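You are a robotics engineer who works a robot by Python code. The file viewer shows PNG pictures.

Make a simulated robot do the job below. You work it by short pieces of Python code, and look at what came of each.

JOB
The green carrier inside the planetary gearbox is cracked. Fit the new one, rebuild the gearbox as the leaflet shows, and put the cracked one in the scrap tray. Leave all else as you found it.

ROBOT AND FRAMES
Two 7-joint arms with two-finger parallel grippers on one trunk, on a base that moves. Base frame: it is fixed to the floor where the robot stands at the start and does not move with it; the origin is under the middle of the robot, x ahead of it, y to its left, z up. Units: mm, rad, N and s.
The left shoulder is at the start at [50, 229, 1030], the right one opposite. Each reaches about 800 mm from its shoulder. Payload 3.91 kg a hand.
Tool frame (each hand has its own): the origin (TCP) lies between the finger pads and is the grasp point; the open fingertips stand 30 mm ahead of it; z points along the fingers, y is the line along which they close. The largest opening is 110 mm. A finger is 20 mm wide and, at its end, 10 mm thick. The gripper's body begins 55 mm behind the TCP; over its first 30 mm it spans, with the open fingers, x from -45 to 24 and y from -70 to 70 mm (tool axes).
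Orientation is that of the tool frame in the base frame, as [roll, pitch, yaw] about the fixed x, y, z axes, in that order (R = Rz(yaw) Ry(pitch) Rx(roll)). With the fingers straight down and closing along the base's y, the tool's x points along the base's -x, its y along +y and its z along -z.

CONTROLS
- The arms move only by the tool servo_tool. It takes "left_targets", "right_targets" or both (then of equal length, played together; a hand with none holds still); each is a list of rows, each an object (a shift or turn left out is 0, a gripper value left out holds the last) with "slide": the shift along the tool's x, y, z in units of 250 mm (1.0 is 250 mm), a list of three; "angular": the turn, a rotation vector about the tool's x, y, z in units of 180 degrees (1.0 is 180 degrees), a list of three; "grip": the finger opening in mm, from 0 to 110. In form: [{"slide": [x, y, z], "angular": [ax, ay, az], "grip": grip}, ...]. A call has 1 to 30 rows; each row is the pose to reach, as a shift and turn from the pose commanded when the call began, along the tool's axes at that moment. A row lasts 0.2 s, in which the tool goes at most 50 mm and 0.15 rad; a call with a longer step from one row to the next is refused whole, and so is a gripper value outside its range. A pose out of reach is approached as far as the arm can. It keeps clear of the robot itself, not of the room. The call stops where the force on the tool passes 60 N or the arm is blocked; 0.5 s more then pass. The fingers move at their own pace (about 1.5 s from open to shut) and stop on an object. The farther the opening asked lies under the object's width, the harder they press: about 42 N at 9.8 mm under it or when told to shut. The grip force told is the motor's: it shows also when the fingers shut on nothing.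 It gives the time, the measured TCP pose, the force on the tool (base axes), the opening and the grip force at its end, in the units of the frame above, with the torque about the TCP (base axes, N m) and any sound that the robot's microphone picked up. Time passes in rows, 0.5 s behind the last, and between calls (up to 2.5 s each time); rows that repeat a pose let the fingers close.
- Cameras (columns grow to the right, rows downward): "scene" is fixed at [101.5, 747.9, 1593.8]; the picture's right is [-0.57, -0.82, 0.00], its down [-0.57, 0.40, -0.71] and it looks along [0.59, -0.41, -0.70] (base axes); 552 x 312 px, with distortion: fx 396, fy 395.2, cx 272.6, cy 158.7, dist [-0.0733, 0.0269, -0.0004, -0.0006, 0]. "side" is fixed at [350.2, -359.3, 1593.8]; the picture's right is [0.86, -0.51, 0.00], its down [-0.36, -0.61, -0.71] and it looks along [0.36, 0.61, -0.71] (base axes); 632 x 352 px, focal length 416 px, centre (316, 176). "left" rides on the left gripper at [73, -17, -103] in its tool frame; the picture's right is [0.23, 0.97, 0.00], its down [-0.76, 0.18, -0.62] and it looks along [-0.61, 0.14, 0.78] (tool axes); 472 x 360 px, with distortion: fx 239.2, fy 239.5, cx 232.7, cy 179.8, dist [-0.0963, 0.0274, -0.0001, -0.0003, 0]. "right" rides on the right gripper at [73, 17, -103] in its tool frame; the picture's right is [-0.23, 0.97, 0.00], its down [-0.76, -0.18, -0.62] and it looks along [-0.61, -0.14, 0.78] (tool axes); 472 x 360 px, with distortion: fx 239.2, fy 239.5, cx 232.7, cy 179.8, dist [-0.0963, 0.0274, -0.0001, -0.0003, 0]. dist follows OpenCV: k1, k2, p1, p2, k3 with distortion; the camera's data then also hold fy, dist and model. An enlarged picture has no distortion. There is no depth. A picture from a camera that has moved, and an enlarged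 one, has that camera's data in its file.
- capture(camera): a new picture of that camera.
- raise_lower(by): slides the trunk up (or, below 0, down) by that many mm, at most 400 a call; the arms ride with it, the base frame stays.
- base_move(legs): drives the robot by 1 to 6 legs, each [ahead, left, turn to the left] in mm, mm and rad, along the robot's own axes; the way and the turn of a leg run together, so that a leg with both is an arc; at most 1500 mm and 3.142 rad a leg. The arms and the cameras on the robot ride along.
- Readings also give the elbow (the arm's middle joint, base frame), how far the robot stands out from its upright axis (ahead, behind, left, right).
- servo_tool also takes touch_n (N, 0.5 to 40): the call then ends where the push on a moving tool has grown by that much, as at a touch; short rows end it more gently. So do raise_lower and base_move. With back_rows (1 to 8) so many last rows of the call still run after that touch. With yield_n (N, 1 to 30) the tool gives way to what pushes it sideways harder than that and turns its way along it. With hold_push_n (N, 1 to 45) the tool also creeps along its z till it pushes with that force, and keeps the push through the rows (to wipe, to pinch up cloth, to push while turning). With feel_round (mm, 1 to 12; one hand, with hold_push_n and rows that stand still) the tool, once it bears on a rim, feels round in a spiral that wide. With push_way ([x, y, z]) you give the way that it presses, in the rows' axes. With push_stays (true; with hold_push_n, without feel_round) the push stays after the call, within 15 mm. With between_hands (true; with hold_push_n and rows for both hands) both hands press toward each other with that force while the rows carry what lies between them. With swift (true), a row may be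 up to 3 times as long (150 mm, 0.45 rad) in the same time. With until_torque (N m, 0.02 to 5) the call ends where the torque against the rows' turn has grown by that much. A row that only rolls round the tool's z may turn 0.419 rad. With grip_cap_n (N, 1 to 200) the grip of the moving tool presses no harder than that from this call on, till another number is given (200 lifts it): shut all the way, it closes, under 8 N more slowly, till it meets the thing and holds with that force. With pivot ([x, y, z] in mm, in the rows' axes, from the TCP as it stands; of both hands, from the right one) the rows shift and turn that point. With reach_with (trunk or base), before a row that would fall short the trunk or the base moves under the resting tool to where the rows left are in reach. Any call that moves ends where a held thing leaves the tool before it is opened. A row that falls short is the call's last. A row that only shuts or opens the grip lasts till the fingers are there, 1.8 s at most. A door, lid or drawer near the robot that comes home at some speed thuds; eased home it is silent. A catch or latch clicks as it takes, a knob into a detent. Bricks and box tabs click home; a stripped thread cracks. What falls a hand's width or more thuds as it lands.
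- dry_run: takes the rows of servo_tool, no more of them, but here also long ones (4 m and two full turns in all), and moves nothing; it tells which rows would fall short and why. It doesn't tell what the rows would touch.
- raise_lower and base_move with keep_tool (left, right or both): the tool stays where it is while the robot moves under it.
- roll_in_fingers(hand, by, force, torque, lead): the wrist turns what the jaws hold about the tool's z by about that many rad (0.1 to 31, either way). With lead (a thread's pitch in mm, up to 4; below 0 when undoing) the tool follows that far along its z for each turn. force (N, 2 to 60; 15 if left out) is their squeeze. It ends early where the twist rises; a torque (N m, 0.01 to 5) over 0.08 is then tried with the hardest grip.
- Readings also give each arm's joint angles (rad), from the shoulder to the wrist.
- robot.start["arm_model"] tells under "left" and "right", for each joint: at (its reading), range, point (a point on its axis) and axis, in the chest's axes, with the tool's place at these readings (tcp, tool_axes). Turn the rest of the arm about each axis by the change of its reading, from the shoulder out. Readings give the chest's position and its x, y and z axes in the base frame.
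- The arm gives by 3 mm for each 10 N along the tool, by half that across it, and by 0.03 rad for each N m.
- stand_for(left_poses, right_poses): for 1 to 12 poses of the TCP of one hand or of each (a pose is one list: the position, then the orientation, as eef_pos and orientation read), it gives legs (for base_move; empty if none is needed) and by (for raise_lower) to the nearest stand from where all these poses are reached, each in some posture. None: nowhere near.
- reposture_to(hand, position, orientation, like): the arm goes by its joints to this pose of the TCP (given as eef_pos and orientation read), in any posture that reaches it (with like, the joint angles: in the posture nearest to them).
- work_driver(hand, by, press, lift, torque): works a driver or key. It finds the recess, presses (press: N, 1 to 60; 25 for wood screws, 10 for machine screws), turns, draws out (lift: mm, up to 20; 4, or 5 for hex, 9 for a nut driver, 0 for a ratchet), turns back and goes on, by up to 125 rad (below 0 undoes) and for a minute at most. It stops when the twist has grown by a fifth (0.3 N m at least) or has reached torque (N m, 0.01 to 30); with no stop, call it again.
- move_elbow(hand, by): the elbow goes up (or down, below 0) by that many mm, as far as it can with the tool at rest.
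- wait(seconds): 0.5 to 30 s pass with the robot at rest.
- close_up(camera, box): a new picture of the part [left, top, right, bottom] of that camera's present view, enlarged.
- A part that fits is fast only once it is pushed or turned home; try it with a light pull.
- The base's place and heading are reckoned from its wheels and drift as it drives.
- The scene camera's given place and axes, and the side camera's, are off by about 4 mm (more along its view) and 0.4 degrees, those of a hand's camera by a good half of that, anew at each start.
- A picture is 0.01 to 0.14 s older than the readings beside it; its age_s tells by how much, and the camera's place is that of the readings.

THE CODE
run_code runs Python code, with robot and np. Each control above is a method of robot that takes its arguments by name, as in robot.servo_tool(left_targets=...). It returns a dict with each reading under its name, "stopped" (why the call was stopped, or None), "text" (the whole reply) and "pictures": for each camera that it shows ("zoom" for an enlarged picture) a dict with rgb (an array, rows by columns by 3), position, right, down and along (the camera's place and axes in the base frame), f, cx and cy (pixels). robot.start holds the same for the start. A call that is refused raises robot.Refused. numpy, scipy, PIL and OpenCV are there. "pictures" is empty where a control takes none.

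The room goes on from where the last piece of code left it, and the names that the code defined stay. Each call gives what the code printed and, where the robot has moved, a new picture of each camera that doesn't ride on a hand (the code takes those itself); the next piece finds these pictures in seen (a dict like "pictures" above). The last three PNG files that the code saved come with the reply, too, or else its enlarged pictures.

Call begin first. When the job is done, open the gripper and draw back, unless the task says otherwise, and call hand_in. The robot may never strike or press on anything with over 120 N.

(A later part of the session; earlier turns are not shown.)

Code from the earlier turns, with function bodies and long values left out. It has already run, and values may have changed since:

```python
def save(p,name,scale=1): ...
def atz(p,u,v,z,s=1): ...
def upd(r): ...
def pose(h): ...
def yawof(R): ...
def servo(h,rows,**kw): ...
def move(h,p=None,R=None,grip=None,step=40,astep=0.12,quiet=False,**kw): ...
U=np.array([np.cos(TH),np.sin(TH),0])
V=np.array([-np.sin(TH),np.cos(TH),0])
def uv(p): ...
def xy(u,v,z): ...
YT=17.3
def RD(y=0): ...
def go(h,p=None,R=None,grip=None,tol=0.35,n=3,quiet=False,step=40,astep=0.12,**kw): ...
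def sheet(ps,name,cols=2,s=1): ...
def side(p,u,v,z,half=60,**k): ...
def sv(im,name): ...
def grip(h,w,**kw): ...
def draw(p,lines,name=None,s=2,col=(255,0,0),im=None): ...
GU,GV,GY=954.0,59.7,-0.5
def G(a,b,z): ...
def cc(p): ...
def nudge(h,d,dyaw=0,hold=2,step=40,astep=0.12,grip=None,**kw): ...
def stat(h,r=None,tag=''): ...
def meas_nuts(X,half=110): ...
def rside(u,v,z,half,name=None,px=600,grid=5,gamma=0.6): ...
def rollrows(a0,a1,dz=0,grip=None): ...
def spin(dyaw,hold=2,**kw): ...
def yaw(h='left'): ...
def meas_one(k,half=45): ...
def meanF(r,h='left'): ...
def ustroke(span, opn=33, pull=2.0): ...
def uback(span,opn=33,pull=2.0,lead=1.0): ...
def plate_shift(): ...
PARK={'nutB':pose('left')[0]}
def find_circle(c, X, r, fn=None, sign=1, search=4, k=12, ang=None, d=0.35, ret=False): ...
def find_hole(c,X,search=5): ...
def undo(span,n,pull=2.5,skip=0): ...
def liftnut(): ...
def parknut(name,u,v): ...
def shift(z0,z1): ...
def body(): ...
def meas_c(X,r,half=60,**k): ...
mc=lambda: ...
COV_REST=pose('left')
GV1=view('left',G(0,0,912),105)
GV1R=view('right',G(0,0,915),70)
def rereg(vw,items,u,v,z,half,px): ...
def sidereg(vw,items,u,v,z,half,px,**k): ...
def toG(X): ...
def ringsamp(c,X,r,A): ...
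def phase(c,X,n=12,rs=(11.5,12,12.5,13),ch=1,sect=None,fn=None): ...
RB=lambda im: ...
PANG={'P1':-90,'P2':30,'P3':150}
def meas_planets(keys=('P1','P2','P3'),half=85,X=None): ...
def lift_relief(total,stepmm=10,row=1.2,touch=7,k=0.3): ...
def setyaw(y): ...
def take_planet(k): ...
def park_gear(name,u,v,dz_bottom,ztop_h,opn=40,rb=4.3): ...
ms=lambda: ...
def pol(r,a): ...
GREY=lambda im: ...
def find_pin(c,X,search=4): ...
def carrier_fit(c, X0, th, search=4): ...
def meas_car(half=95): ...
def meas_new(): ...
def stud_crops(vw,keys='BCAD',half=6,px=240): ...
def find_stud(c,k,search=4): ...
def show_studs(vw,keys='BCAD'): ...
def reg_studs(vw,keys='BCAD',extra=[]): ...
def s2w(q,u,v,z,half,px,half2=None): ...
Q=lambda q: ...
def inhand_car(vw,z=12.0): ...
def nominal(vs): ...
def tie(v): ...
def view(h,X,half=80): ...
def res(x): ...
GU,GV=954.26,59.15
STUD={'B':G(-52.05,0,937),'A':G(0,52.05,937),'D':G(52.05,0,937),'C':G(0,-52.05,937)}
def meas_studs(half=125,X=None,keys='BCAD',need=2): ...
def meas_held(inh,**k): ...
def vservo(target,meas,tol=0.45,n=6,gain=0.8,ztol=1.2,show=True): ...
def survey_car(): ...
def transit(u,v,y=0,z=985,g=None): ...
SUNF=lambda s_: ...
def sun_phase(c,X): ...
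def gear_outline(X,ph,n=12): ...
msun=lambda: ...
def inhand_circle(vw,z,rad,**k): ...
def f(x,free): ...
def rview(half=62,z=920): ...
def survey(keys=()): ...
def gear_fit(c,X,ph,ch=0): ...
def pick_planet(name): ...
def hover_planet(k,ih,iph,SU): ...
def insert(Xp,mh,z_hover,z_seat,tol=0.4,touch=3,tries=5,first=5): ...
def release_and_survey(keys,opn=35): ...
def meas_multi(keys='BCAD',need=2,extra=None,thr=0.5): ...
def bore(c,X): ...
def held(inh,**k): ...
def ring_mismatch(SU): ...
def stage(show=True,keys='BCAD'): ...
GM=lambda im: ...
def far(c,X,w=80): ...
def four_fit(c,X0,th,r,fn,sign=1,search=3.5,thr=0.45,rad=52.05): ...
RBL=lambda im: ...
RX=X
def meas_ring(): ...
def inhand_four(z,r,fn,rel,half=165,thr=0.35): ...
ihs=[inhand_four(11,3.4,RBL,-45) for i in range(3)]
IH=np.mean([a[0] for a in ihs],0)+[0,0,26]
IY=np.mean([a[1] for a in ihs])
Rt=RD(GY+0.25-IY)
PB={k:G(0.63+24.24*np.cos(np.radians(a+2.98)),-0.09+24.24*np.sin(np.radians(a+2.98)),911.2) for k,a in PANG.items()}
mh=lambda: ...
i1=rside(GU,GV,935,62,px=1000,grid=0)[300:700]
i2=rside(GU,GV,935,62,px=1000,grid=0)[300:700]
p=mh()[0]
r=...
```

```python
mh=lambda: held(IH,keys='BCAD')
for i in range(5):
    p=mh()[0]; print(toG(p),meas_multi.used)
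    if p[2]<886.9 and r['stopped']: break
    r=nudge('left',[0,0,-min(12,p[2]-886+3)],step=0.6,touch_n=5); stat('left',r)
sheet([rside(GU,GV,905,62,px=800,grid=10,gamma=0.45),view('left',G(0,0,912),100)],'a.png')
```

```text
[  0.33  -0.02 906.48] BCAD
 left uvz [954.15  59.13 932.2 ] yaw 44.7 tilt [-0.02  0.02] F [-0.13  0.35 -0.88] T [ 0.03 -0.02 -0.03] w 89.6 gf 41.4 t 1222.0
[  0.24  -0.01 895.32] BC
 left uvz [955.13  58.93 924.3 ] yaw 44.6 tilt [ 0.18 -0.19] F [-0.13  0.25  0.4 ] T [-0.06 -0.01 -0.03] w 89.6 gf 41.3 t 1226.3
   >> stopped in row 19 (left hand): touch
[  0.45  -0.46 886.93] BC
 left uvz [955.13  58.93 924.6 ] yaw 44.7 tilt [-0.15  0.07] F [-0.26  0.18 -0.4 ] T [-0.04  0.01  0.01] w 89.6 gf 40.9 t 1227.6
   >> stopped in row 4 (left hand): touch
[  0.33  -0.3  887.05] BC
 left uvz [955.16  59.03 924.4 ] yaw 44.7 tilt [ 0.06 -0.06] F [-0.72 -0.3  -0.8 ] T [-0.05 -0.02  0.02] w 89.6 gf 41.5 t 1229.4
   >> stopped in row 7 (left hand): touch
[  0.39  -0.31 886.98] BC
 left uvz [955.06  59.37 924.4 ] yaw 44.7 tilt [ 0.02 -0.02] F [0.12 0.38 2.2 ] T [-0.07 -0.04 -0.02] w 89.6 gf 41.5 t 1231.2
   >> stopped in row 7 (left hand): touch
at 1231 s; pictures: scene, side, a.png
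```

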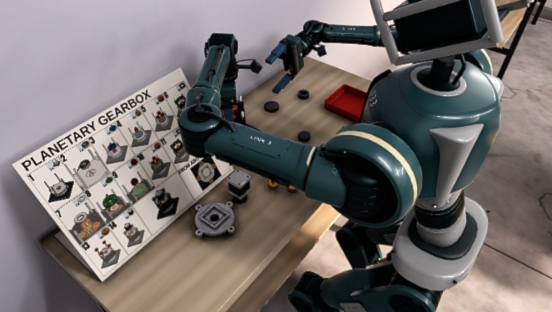

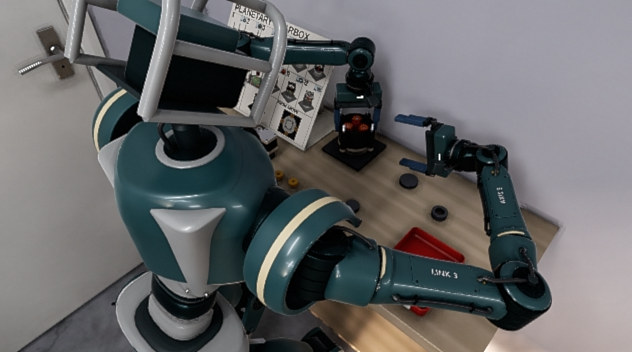

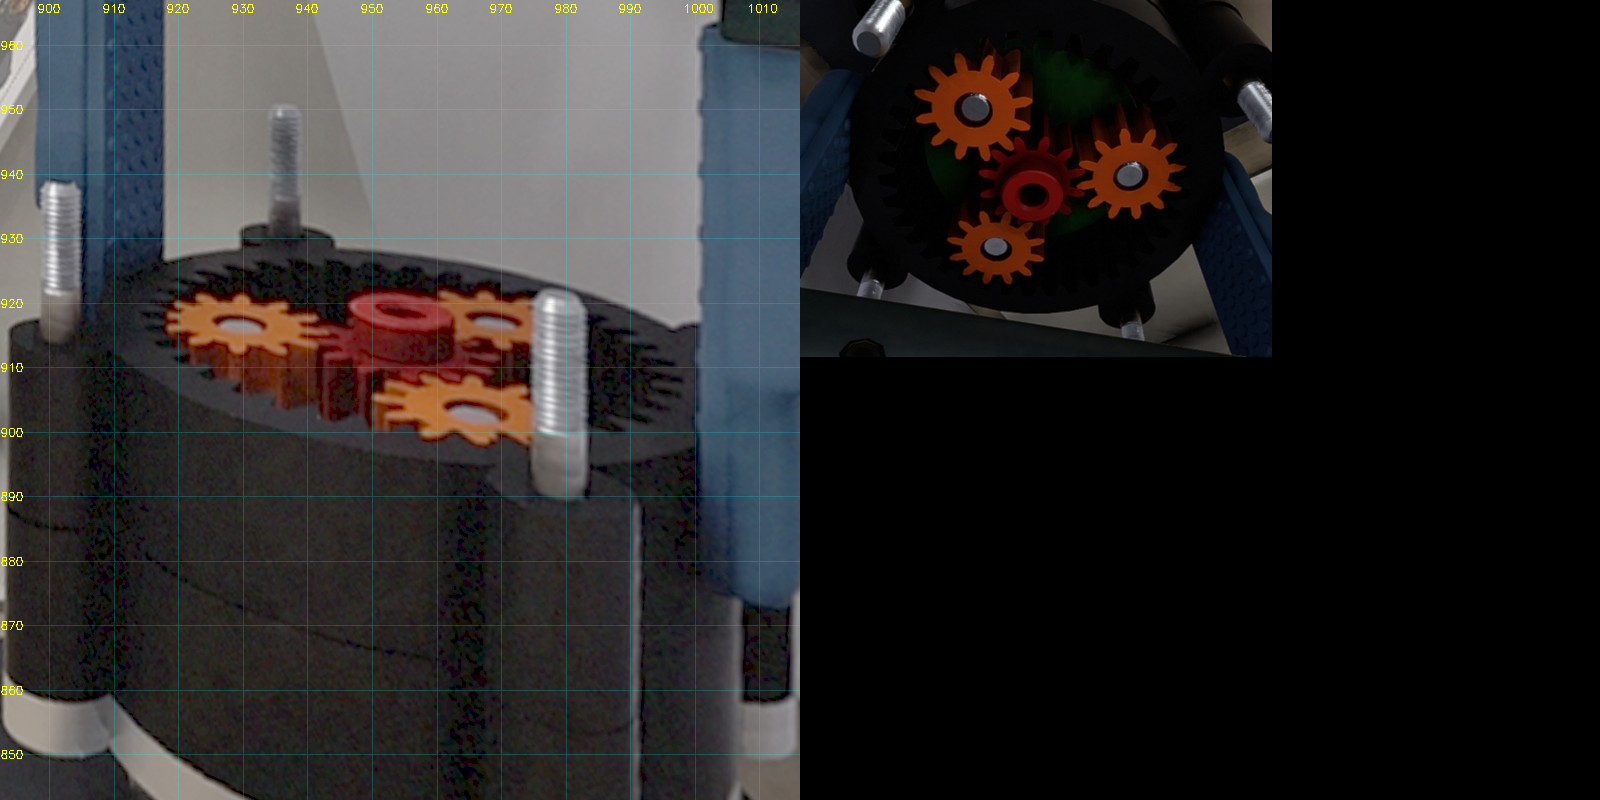

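```python
grip('left',110); nudge('left',[0,0,25],step=3); nudge('left',[0,0,40],step=8); setyaw(0)
go('left',G(18,0,995),RD(0),n=0,quiet=True)
THC=32.5; SU=survey(['P1','P2','P3']); print(ring_mismatch(SU))
X,th=four_fit(cc(GV1),G(0,0,912),GY,8.0,GM,thr=-1) if False else (None,None)
Rn=view('right',G(0,0,915),70); tie(GV1R)
a=side(cc(GV1R),GU,GV,915,60,px=900,gamma=0.5,grid=5,half2=30); b=side(cc(Rn),GU,GV,915,60,px=900,gamma=0.5,grid=5,half2=30)
sheet([a,b],'b.png',1); sv(survey.im,'a.png')
```

```text
studs BCAD 0.63
sun [  0.76  -0.31 917.2 ] 1.27 phase 14.6 q 0.56
P1 [  2.08 -24.22 911.1 ] 1.3 phase 8.2 q 0.65
P2 [ 21.15  13.18 911.1 ] 1.3 phase 11.7 q 0.65
P3 [-20.72  10.96 911.1 ] 1.3 phase 10.9 q 0.65
carrier th 32.49 scale 1.009 centre [ 0.83 -0.03]
{'P1': (np.float64(3.46), np.float64(0.73), np.float64(24.31)), 'P2': (np.float64(1.07), np.float64(0.22), np.float64(24.92)), 'P3': (np.float64(0.67), np.float64(0.14), np.float64(23.45))}
at 1238 s; pictures: scene, side, b.png, a.png
```

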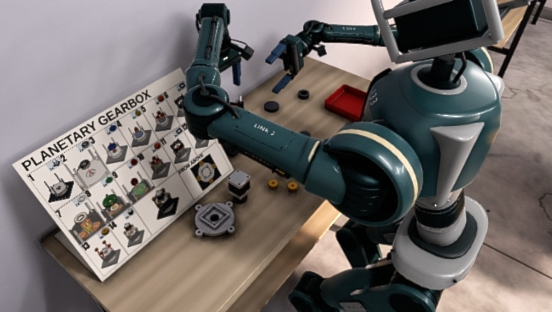

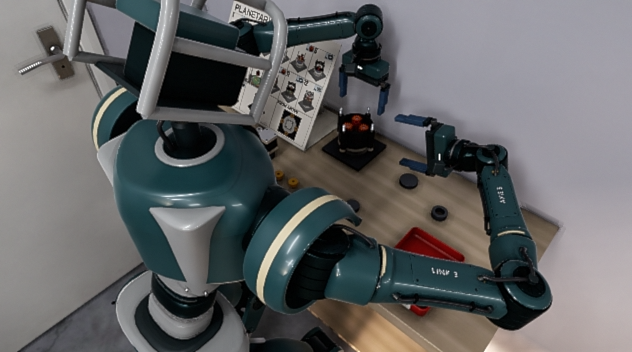

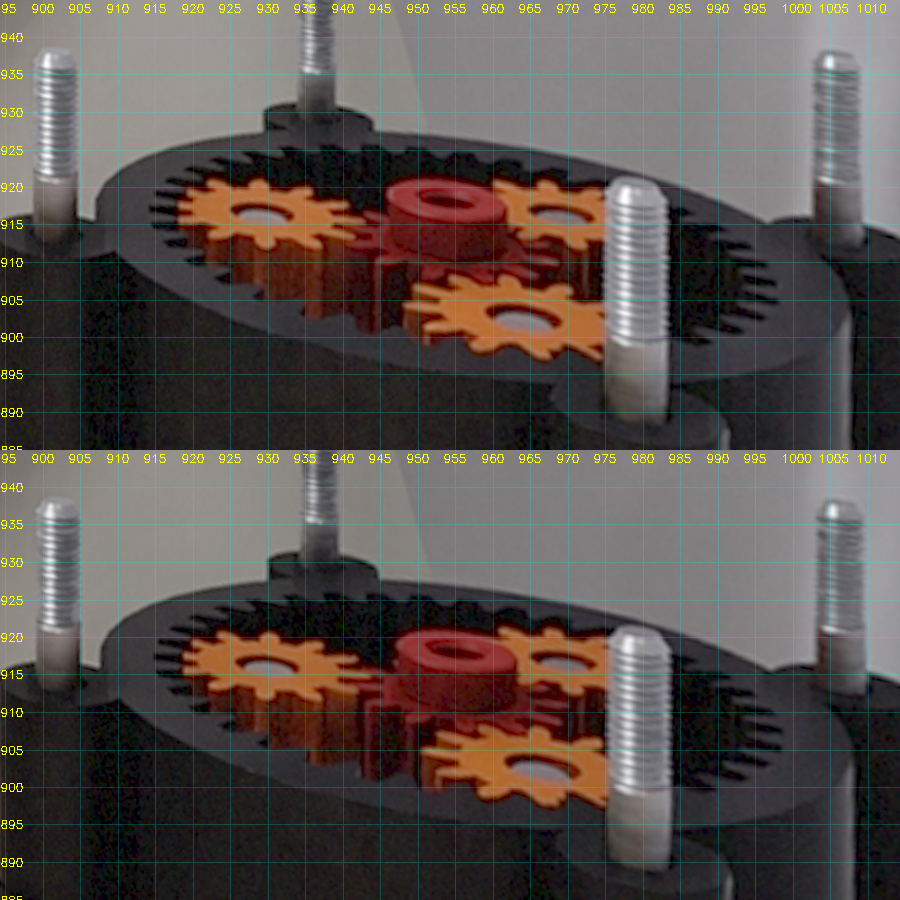

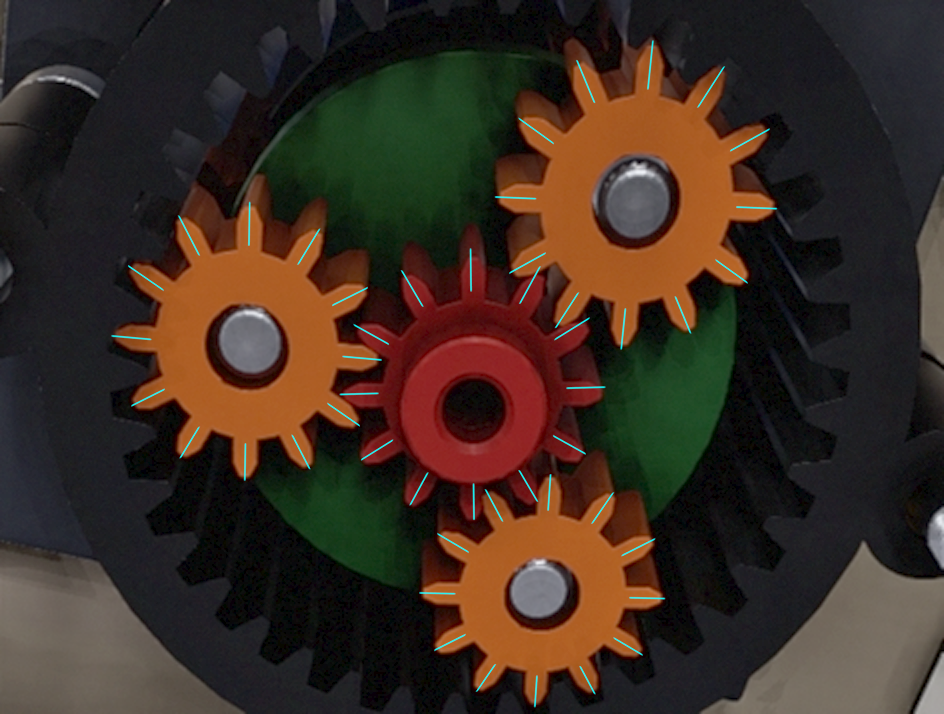

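```python
CX=np.r_[COV_REST[0][:2],834.5]
transit(800,70,y=0,z=1000,g=62)
go('left',np.r_[CX[:2],1000],RD(0),n=0,quiet=True,step=35)
go('left',np.r_[CX[:2],905],RD(0),n=0,step=20)
BL=lambda im: im[...,2]
vw=view('left',CX,130); X,th=four_fit(cc(vw),CX,0,3.5,BL); print(uv(X),th,four_fit.info); CX=X; CTH=th
def meas_cov():
    vw=view('left',CX,165); meas_cov.vw=vw; X,th=four_fit(cc(vw),CX,CTH,3.5,BL,thr=0.7); P,R=vw['pose']; return P+CX-X,R
go('left',np.r_[CX[:2],CX[2]+50],RD(CTH),n=0,step=10,quiet=True)
vservo(CX+[0,0,42],meas_cov,n=3,tol=0.7,gain=0.8); print(four_fit.info)
tp,_=meas_cov(); r=nudge('left',CX+[0,0,32]-tp,step=1,touch_n=2.5); stat('left',r)
tp,_=meas_cov(); print(uv(tp-CX),four_fit.info); save(meas_cov.vw,'a.png',1.5)
```

```text
left uvz [778.75 316.85 903.9 ] yaw -0.1 tilt [0.17 0.15] F [ 0.69  0.13 -0.82] T [-0.01  0.    0.07] w 62.2 gf 0.1 t 1243.8
[778.23 312.5  835.22] 0.14249925347325104 ([1.3, 1.3, 1.3, 1.3], np.float64(0.08))
  vs off [ 0.12 -2.88  9.15]
  vs off [-0.77 -0.07  0.1 ]
  vs off [-0.15 -0.72  0.04]
([1.29, 0.84, 1.3, 1.3], np.float64(0.13))
 left uvz [779.23 313.67 867.2 ] yaw 0.4 tilt [0.23 0.15] F [0.05 0.2  0.22] T [ 0.01 -0.    0.02] w 62.2 gf 0.0 t 1249.3
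[ 0.79  1.09 31.31] ([1.3, 0.79, 1.3, 1.3], np.float64(0.15))
at 1249 s; pictures: scene, side, a.png
```

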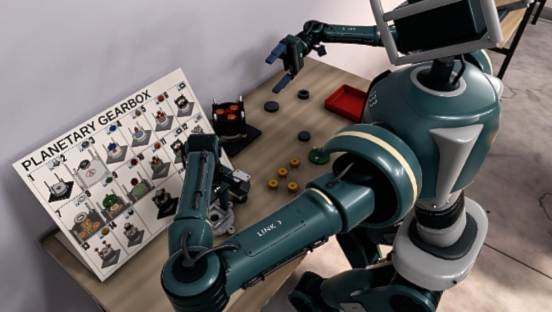

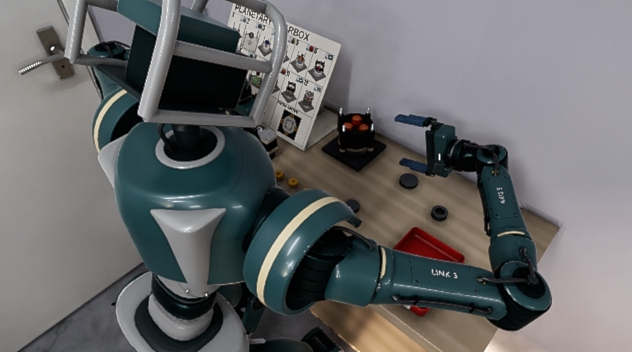

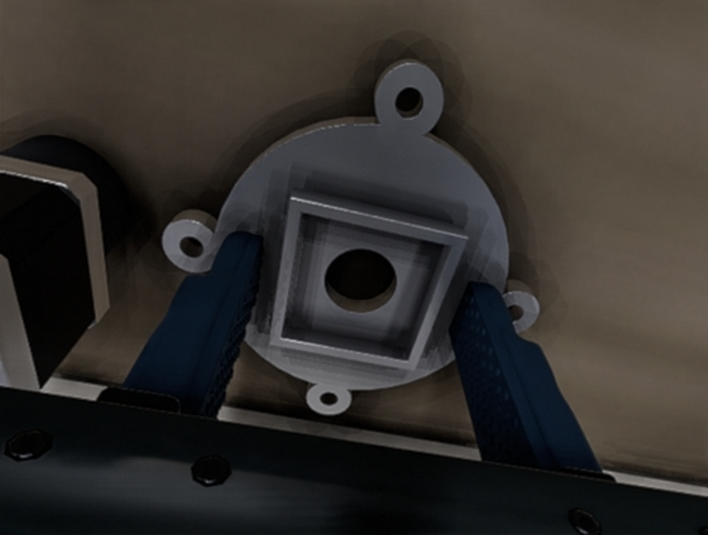

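```python
r=grip('left',0); stat('left',r)
nudge('left',[0,0,30],step=4)
go('left',np.r_[CX[:2],1005],None,n=0,step=20,quiet=True)
ihs=[inhand_four(31.3,3.5,BL,0,thr=0.7) for i in range(2)]
for a in ihs: print(a)
IH=np.mean([a[0] for a in ihs],0)+[0,0,8]; IY=np.mean([a[1] for a in ihs])
go('left',xy(790,70,1005),RD(0),n=0,step=35,quiet=True)
go('left',G(0,0,1005),RD(GY-IY),n=0,step=25,quiet=True)
Rt=RD(GY-IY)
go('left',G(0,0,953)-Rt@IH,Rt,n=0,step=5)
save(view('left',G(0,0,945),135),'b.png',2)
sv(rside(GU,GV,940,65,px=1100,grid=0)[200:800],'a.png')
try:
    p,Rr=held(IH,keys='BCAD',need=1); print(toG(p),meas_multi.used,meas_multi.err,yawof(Rr)-YT)
except AssertionError as ex: print('no studs',ex)
```

```text
left uvz [779.2  313.57 867.2 ] yaw 0.4 tilt [0.23 0.09] F [-0.19 -0.19 -0.13] T [0.01 0.05 0.01] w 49.3 gf 41.6 t 1250.5
(array([ 0.94, -0.47, 31.2 ]), np.float64(-0.19828087329580427), ([1.29, 1.0, 1.12, 1.12], np.float64(0.11)))
(array([ 0.98, -0.49, 31.12]), np.float64(-0.22037246873331856), ([1.3, 1.01, 1.13, 1.13], np.float64(0.12)))
 left uvz [957.08  59.48 995.4 ] yaw -0.6 tilt [0.   0.03] F [-0.08 -0.11 -1.84] T [-0.02  0.04  0.  ] w 49.3 gf 41.2 t 1259.2
no studs
at 1259 s; pictures: scene, side, b.png, a.png
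```

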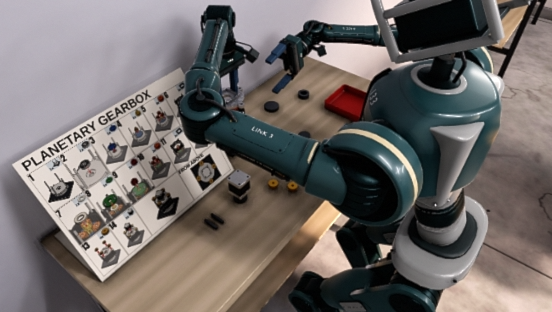

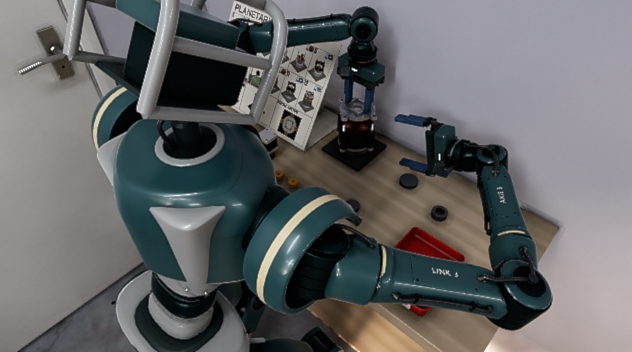

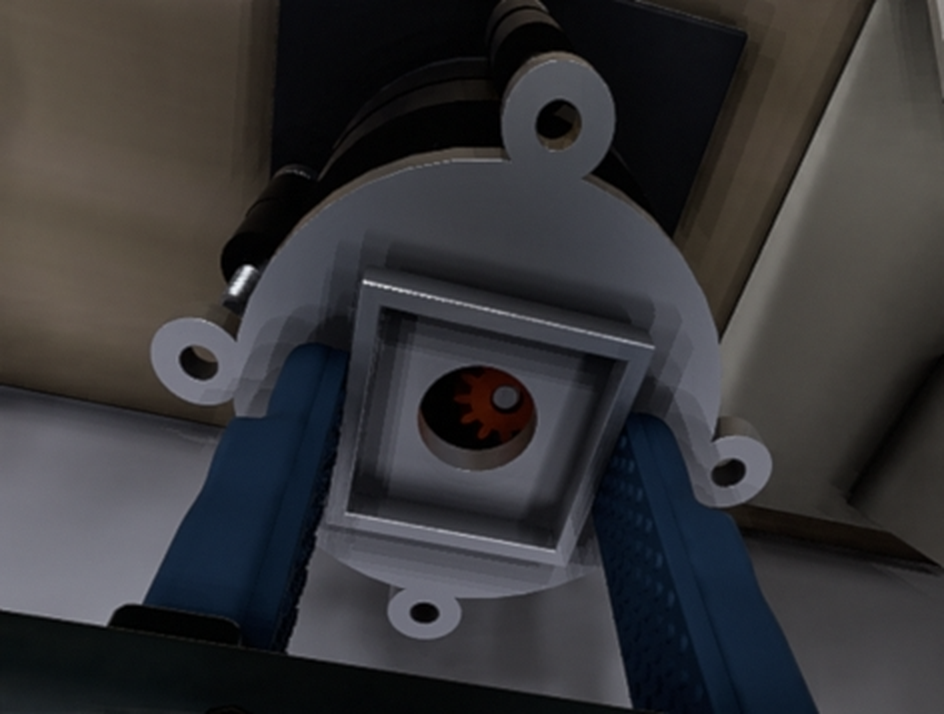

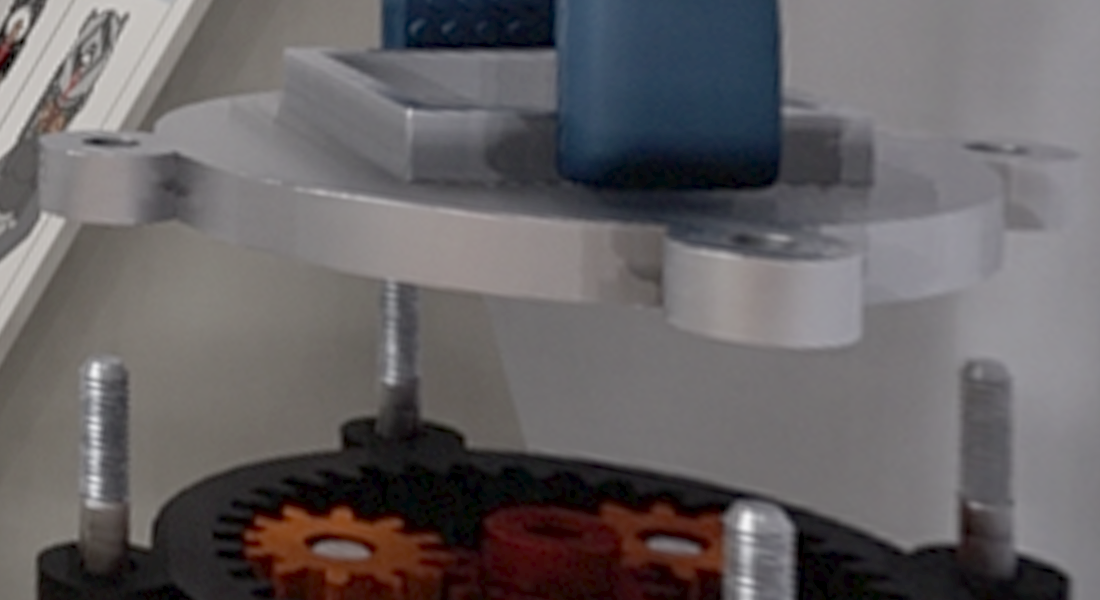

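```python
P2B=SU['P2'][0]
p,Rr=held(IH,keys='',extra=[(P2B,bore)],need=1); print(toG(p),yawof(Rr)-YT)
r=nudge('left',-U*0.9-V*toG(p)[1]*0.8+[0,0,-14.5],step=1.5,touch_n=3); stat('left',r)
vw=view('left',STUD['B'],25); c=cc(vw); P,R=vw['pose']
Y,s_=find_stud(c,'B'); ztop=(P+R@IH)[2]+8
Yh=find_circle(c,np.r_[STUD['B'][:2],ztop],3.5,fn=BL,search=3); print('stud',uv(Y),s_,'hole',uv(Yh),find_circle.s,'off',uv(Yh-Y))
im=draw(c,[[Y+pol(2.1,a) for a in range(0,361,15)],[Yh+pol(3.5,a) for a in range(0,361,15)]],s=1.3,col=(0,255,0))
sheet([rside(GU,GV,938,65,px=1100,grid=0)[370:800],(255*(im/255.)**0.6).astype(np.uint8)],'a.png',1)
```

```text
[  0.22  -0.2  955.51] -0.5920227266621509
 left uvz [955.57  61.   980.5 ] yaw -0.6 tilt [-0.   -0.09] F [-0.18 -0.13 -1.81] T [-0.02 -0.   -0.02] w 49.3 gf 42.4 t 1261.8
stud [904.61  56.4  937.  ] 0.21829551458358765 hole [902.47  60.22 949.58] 1.2496867179870605 off [-2.14  3.82 12.58]
at 1262 s; pictures: scene, side, a.png
```

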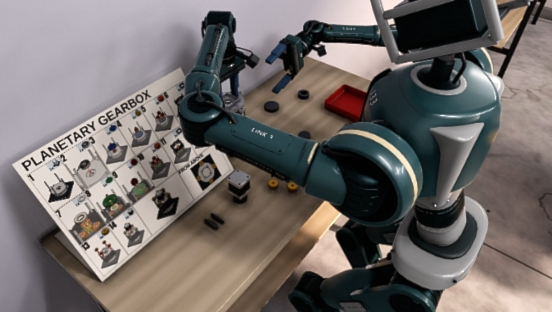

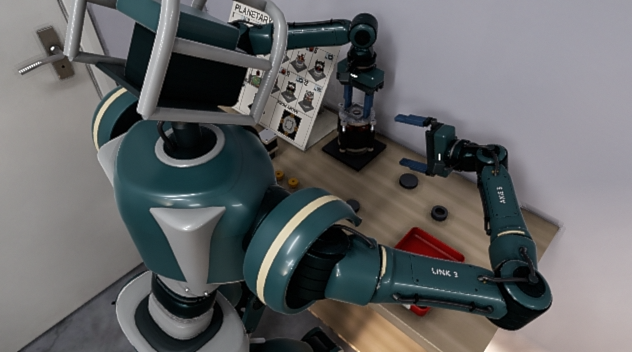

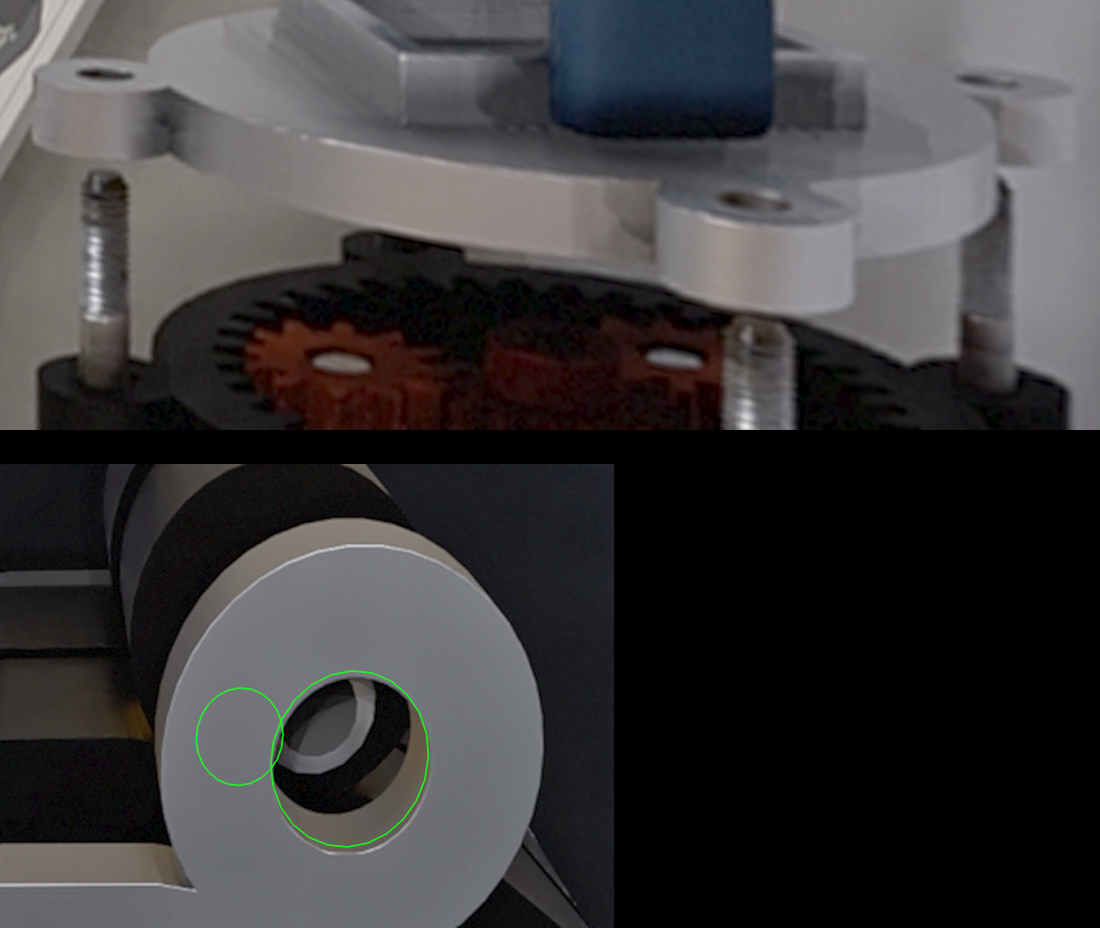

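```python
Y=atz(c,314,244,937,1.3); Yh=atz(c,350,301,948.5,1.3); o=uv(Yh-Y); print(o)
r=nudge('left',-V*o[1]*0.6+U*0.2+[0,0,-8],step=0.6,touch_n=3); stat('left',r)
if not r['stopped']:
    r=nudge('left',[0,0,-14],step=0.7,touch_n=5); stat('left',r)
    print(toG(held(IH,need=1)[0]),meas_multi.used)
sv(rside(GU,GV,925,65,px=1000,grid=0)[250:750],'a.png')
```

```text
[ 0.18  0.86 11.5 ]
 left uvz [954.16  58.5  973.7 ] yaw -0.4 tilt [ 0.11 -0.09] F [ 0.92 -0.82 -1.53] T [-0.03 -0.03  0.08] w 49.3 gf 41.5 t 1265.2
 left uvz [956.23  59.43 959.2 ] yaw -0.5 tilt [0.17 0.26] F [-0.25  0.84  1.7 ] T [ 0.07 -0.05  0.12] w 49.3 gf 42.5 t 1269.8
[ -0.12  -0.37 919.54] BCAD
at 1270 s; pictures: scene, side, a.png
```

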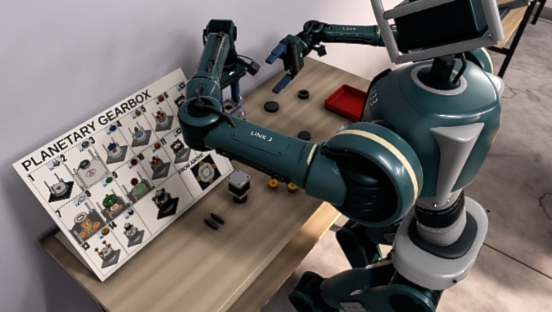

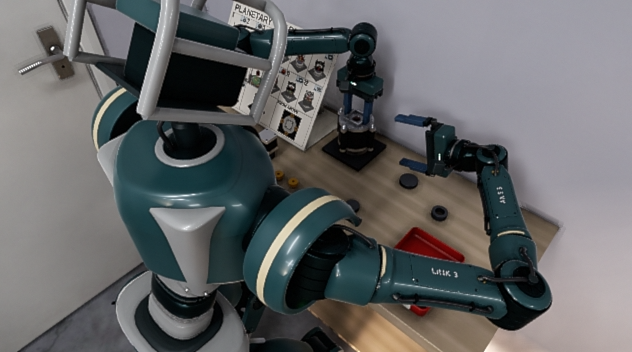

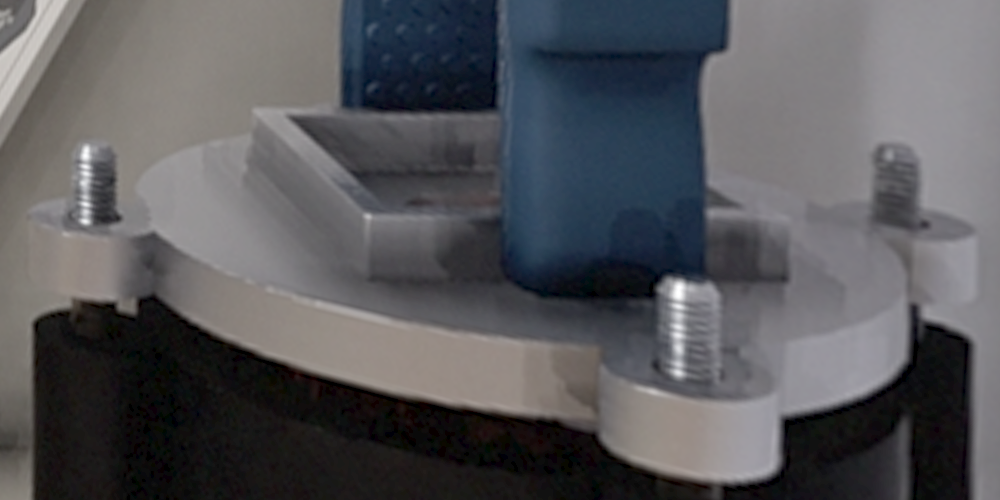

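```python
r=nudge('left',[0,0,0],dyaw=0.25); stat('left',r)
for i in range(3):
    p=held(IH,need=1)[0]; print(toG(p),meas_multi.used)
    if p[2]<913.3 and r['stopped']: break
    r=nudge('left',[0,0,-(p[2]-912.8+3)],step=0.6,touch_n=6); stat('left',r)
p=held(IH,need=1)[0]; print(toG(p))
assert p[2]<914
grip('left',62); nudge('left',[0,0,40],step=4)
go('left',G(10,0,995),RD(0),n=0,quiet=True,grip=100)
sv(rside(GU,GV,920,65,px=1000,grid=5)[250:750],'a.png')
vw=view('left',G(0,0,925),110); reg_studs(vw); print(reg_studs.used)
Yc=find_circle(cc(vw),G(0,0,920.8),11.3,fn=lambda im: im[...,1],search=3); Ys=find_circle(cc(vw),G(0,0,917.4),3.65,fn=RB,search=3); print(toG(Yc),toG(Ys))
save(vw,'b.png',1.5)
```

```text
left uvz [955.72  59.48 957.7 ] yaw -0.5 tilt [0.12 0.26] F [-0.19  0.26 -1.46] T [0.02 0.02 0.05] w 49.3 gf 41.5 t 1270.5
[ -0.14  -0.33 917.56] BCAD
 left uvz [954.99  58.46 952.  ] yaw -0.3 tilt [0.23 0.2 ] F [-0.02  0.95  0.5 ] T [-0.01  0.01  0.09] w 49.3 gf 41.8 t 1273.9
   >> stopped in row 14 (left hand): touch
[ -0.19  -0.41 912.71] BCAD
[ -0.19  -0.41 912.71]
BCAD
[ -0.1   -0.26 920.8 ] [  0.54  -0.46 917.4 ]
at 1278 s; pictures: scene, side, a.png, b.png
```

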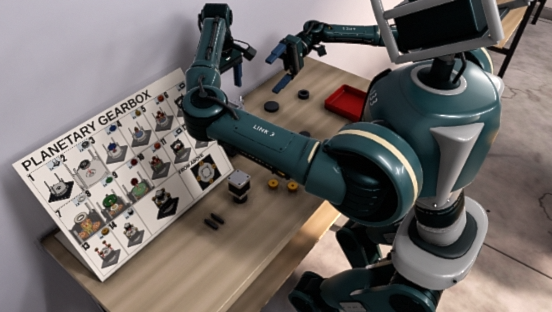

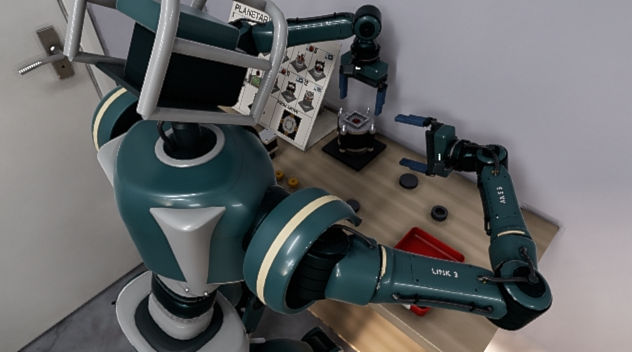

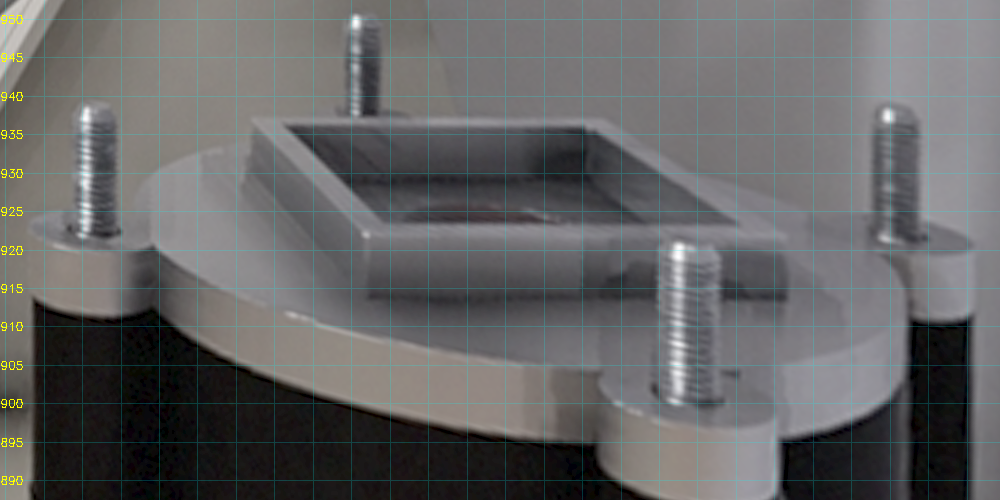

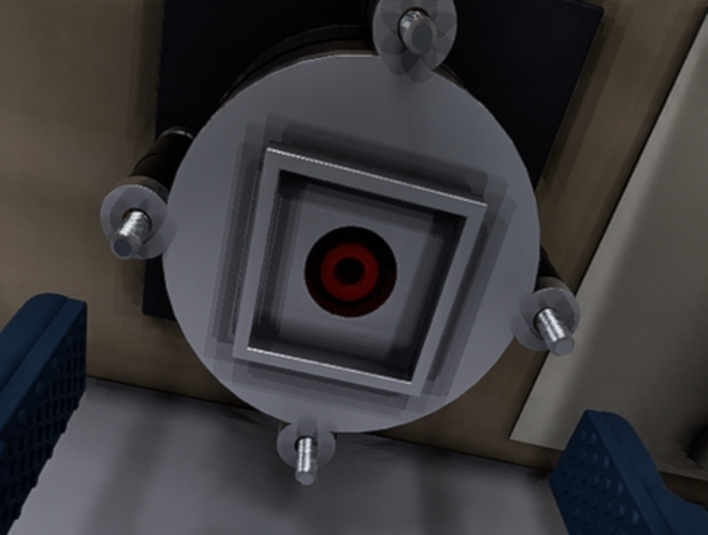

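```python
COVH=Yc.copy()
def covhole(c,X):
    Y=find_circle(c,X,11.3,fn=lambda im: im[...,1],search=3); return Y if find_circle.s>0.9 else None
def nuthole(c,X):
    Y=find_hole(c,X,search=3.5); return Y if find_circle.s>0.8 else None
BARE=set('ABCD'); DONE=set()
def marks(exclude=''):
    return dict(keys=''.join(k for k in 'BCAD' if k in BARE and k not in exclude),extra=[(COVH,covhole)]+[(np.r_[STUD[k][:2],935.0],nuthole) for k in DONE],need=1)
def pick_nut(name):
    X=PARK[name].copy(); X[2]=834.0
    transit(*uv(X)[:2],g=36)
    go('left',np.r_[X[:2],888],RD(0),n=0,step=20,quiet=True)
    m=lambda: meas_c(X,3.25,half=45,fn=RB,search=5)
    vservo(np.r_[X[:2],872],m,n=2,tol=0.8,gain=0.8,ztol=2,show=False)
    vservo(np.r_[X[:2],857],m,n=7,tol=0.45,gain=0.7,ztol=0.9,show=False); print(uv(m()[0]-X),find_circle.s)
    z0=meas_c.vw['pose'][0][2]
    r=grip('left',0,grip_cap_n=200); stat('left',r)
    z1=view('left',X,50)['pose'][0][2]; zt=(z0+z1)/2-X[2]
    nudge('left',[0,0,30],step=4)
    P,R=pose('left'); vw=view('left',P-[0,0,zt],45); ih,Y=inhand_circle(vw,zt,3.25,fn=RB); print('in hand',ih,round(find_circle.s,2))
    return ih+[0,0,14.2]
def hover_nut(k,ih,y):
    transit(GU,GV,y=y,z=1000)
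    Rt=RD(y); r=move('left',np.r_[STUD[k][:2],958]-Rt@ih,Rt,step=5,touch_n=4,quiet=True); assert not r['stopped']
IH=pick_nut('nutB'); hover_nut('B',IH,50)
mh=lambda: held(IH,**marks())
vservo(np.r_[STUD['B'][:2],945],mh,n=4,tol=0.6,gain=0.75); print(meas_multi.used,meas_multi.err)
sheet([rside(902,GV,942,22,grid=2),meas_multi.ref],'a.png')
```

```text
[ 0.24 -0.32 23.68] 1.1708261966705322
 left uvz [736.89 139.06 858.6 ] yaw -0.1 tilt [-0.34 -0.03] F [-0.1   0.16  0.1 ] T [0.   0.01 0.  ] w 23.7 gf 41.7 t 1288.3
in hand [ 0.06 -0.02 23.7 ] 1.18
  vs off [-1.64  1.44 13.39]
  vs off [0.37 1.   3.16]
  vs off [-0.11 -0.87  0.74]
  vs off [-0.15 -0.65  1.  ]
CDx 0.24768391947235102
at 1301 s; pictures: scene, side, a.png
```

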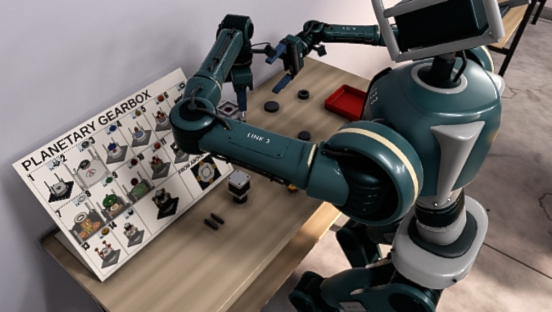

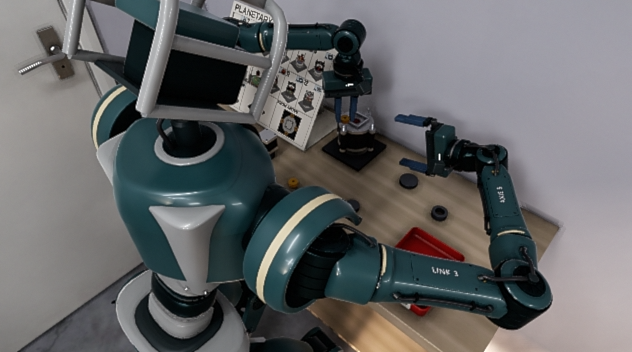

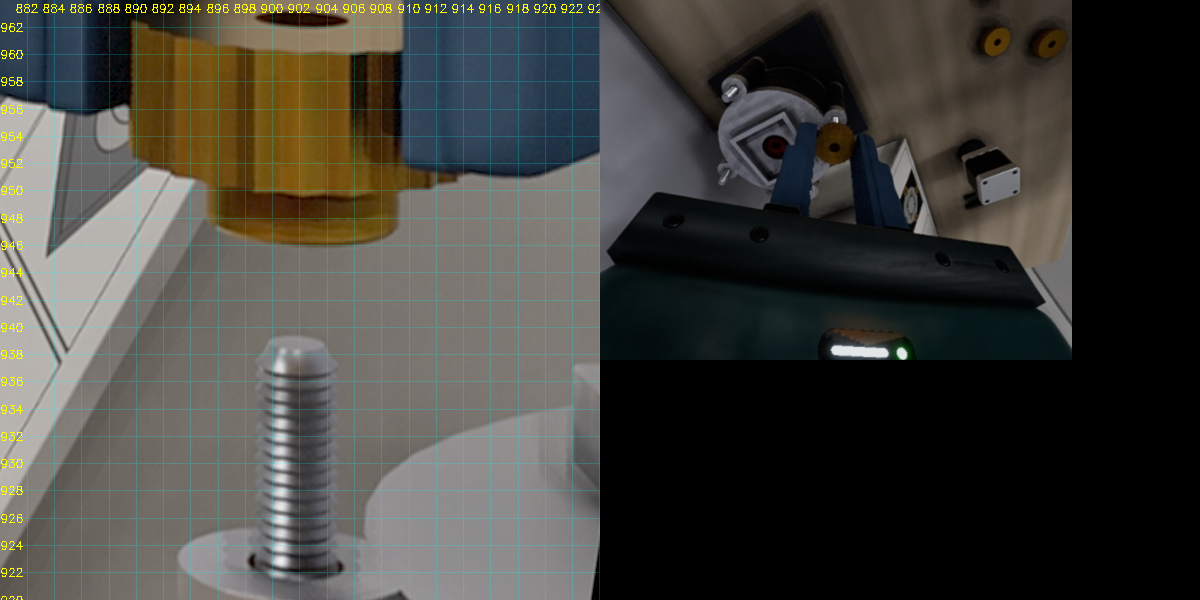

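```python
ok=insert(STUD['B'],mh,938.7,925.0,tol=0.45,tries=3); print(ok,meas_multi.used)
rside(902,GV,932,20,'a.png',grid=2);
```

```text
start [0.08 0.67] 937.784752418125
  -> [0.31 0.49] z 933.85 F [-0.17  0.5  -0.87]  []
  -> [-0.35  0.41] z 924.47 F [-0.76  3.27 -0.6 ] touch []
True Cx
at 1314 s; pictures: scene, side, a.png
```

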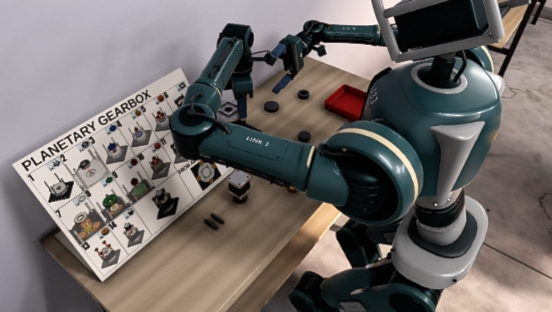

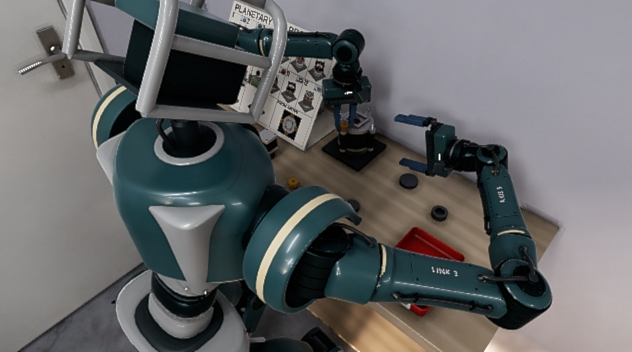

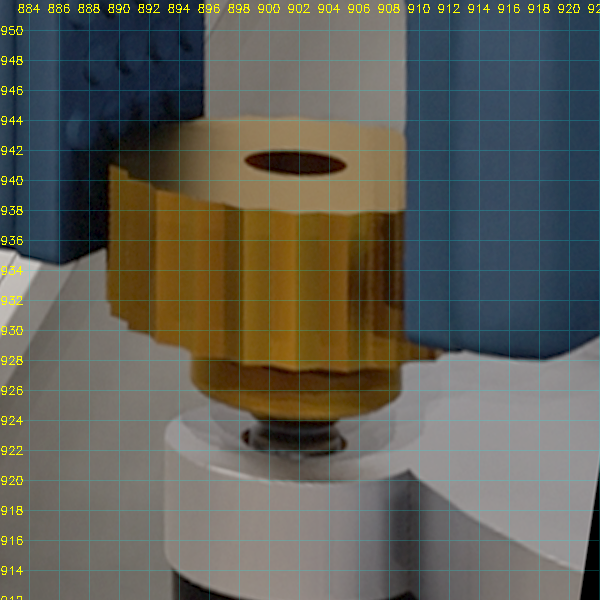

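```python
def snd(r): return [l for l in r['text'].split('\n') if l.startswith('heard')]
def dstroke(span,push=0.8,rowdeg=22.,until=None,closed=False):
    dn={'slide':[0,0,push/250]}
    if not closed: servo('left',[{'grip':0},{'grip':0}])
    if push: servo('left',[dn,dn])
    y0=yaw(); n=int(np.ceil(span/rowdeg))
    rows=[{'angular':[0,0,float(span*i/n/180)]} for i in range(1,n+1)]; rows+=[rows[-1]]*2
    r=servo('left',rows,**({'until_torque':until} if until else {}))
    d=y0-yaw(); dstroke.tot+=d; dstroke.r=r
    print('turned %.0f tot %.0f F'%(d,dstroke.tot),meanF(r),'T',r['left_wrist_torque'][2],'z',r['left_eef_pos'][2],snd(r),(r['stopped'] or '')[:70])
    return r
def dback(y1,push=0.8,follow=0.0,opn=33):
    up={'slide':[0,0,(-push+follow)/250]}
    servo('left',[{'grip':opn},{'grip':opn},up])
    spin(y1-yaw())
dstroke.tot=0
nudge('left',V*0.8)
r=dstroke(110,push=1.2,closed=True)
dback(60,push=1.2)
r=dstroke(120,push=1.0)
r=servo('left',[{'slide':[0,0,-3.5/250]}]*4); print('pull',meanF(r),r['left_eef_pos'][2]); servo('left',[{'slide':[0,0,3.5/250]}]*2)
dback(60,push=1.0)
rside(902,GV,932,20,'a.png',grid=2);
```

```text
turned 110 tot 110 F [-1.92 -1.25  2.25] T 0.01 z 962.2 [] 
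turned 120 tot 231 F [ 0.05 -3.58  0.73] T 0.01 z 961.8 [] 
pull [ 0.11 -3.3  -4.99] 961.8
at 1328 s; pictures: scene, side, a.png
```

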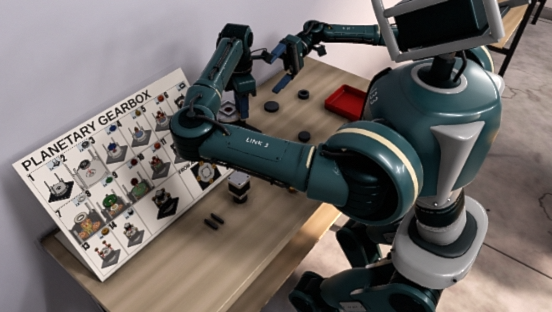

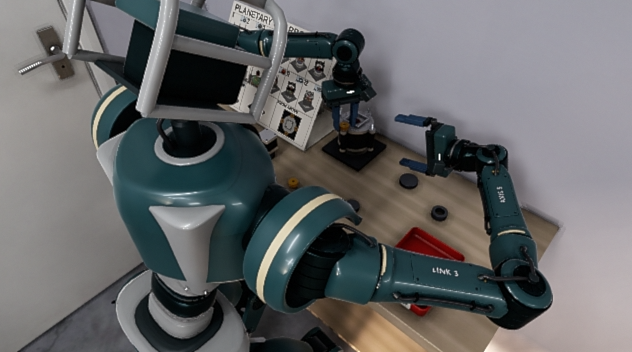

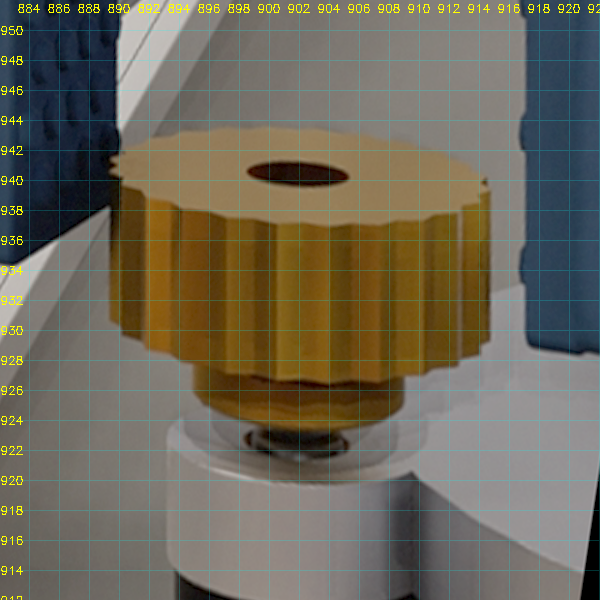

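```python
while dstroke.tot<1150:
    r=dstroke(120,push=0.4); assert not r['stopped']; dback(60,push=0.4,follow=0.15)
for i in range(6):
    r=dstroke(120,push=0.4,rowdeg=5,until=0.09)
    if r['stopped']: break
    dback(60,push=0.4,follow=0.1)
stat('left',r)
rside(902,GV,930,20,'a.png',grid=2);
```

```text
turned 120 tot 351 F [ 1.34 -5.07 -0.35] T 0.01 z 962.8 [] 
turned 120 tot 471 F [ 1.81 -5.32  1.23] T 0.03 z 962.3 [] 
turned 121 tot 592 F [ 1.84 -4.33  0.57] T 0.02 z 962.2 [] 
turned 120 tot 712 F [ 0.12 -3.32 -0.04] T 0.07 z 962.2 [] 
turned 120 tot 832 F [ 1.   -1.82  2.76] T -0.03 z 961.9 [] 
turned 120 tot 952 F [-1.91 -1.99  3.25] T 0.06 z 962.7 [] 
turned 120 tot 1073 F [ 0.71 -4.52  0.88] T -0.02 z 962.8 [] 
turned 120 tot 1193 F [ 0.07 -2.88 -0.24] T 0.01 z 962.4 [] 
turned 120 tot 1313 F [-1.88 -1.76  2.19] T 0.01 z 962.9 [] 
turned 120 tot 1433 F [-1.63 -4.15 -0.12] T 0.03 z 961.3 [] 
turned 18 tot 1451 F [-0.53 -0.36 -0.8 ] T -0.03 z 962.8 [] stopped in row 4 (left hand): the torque grew by the amount asked; the
 left uvz [903.06  59.55 962.8 ] yaw 42.6 tilt [ 0.1  -0.03] F [-0.53 -0.36 -0.8 ] T [ 0.   -0.03 -0.03] w 23.4 gf 42.1 t 1404.1
   >> stopped in row 4 (left hand): the torque grew by the amount asked; the commanded pose is now the measured one
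at 1404 s; pictures: scene, side, a.png
```

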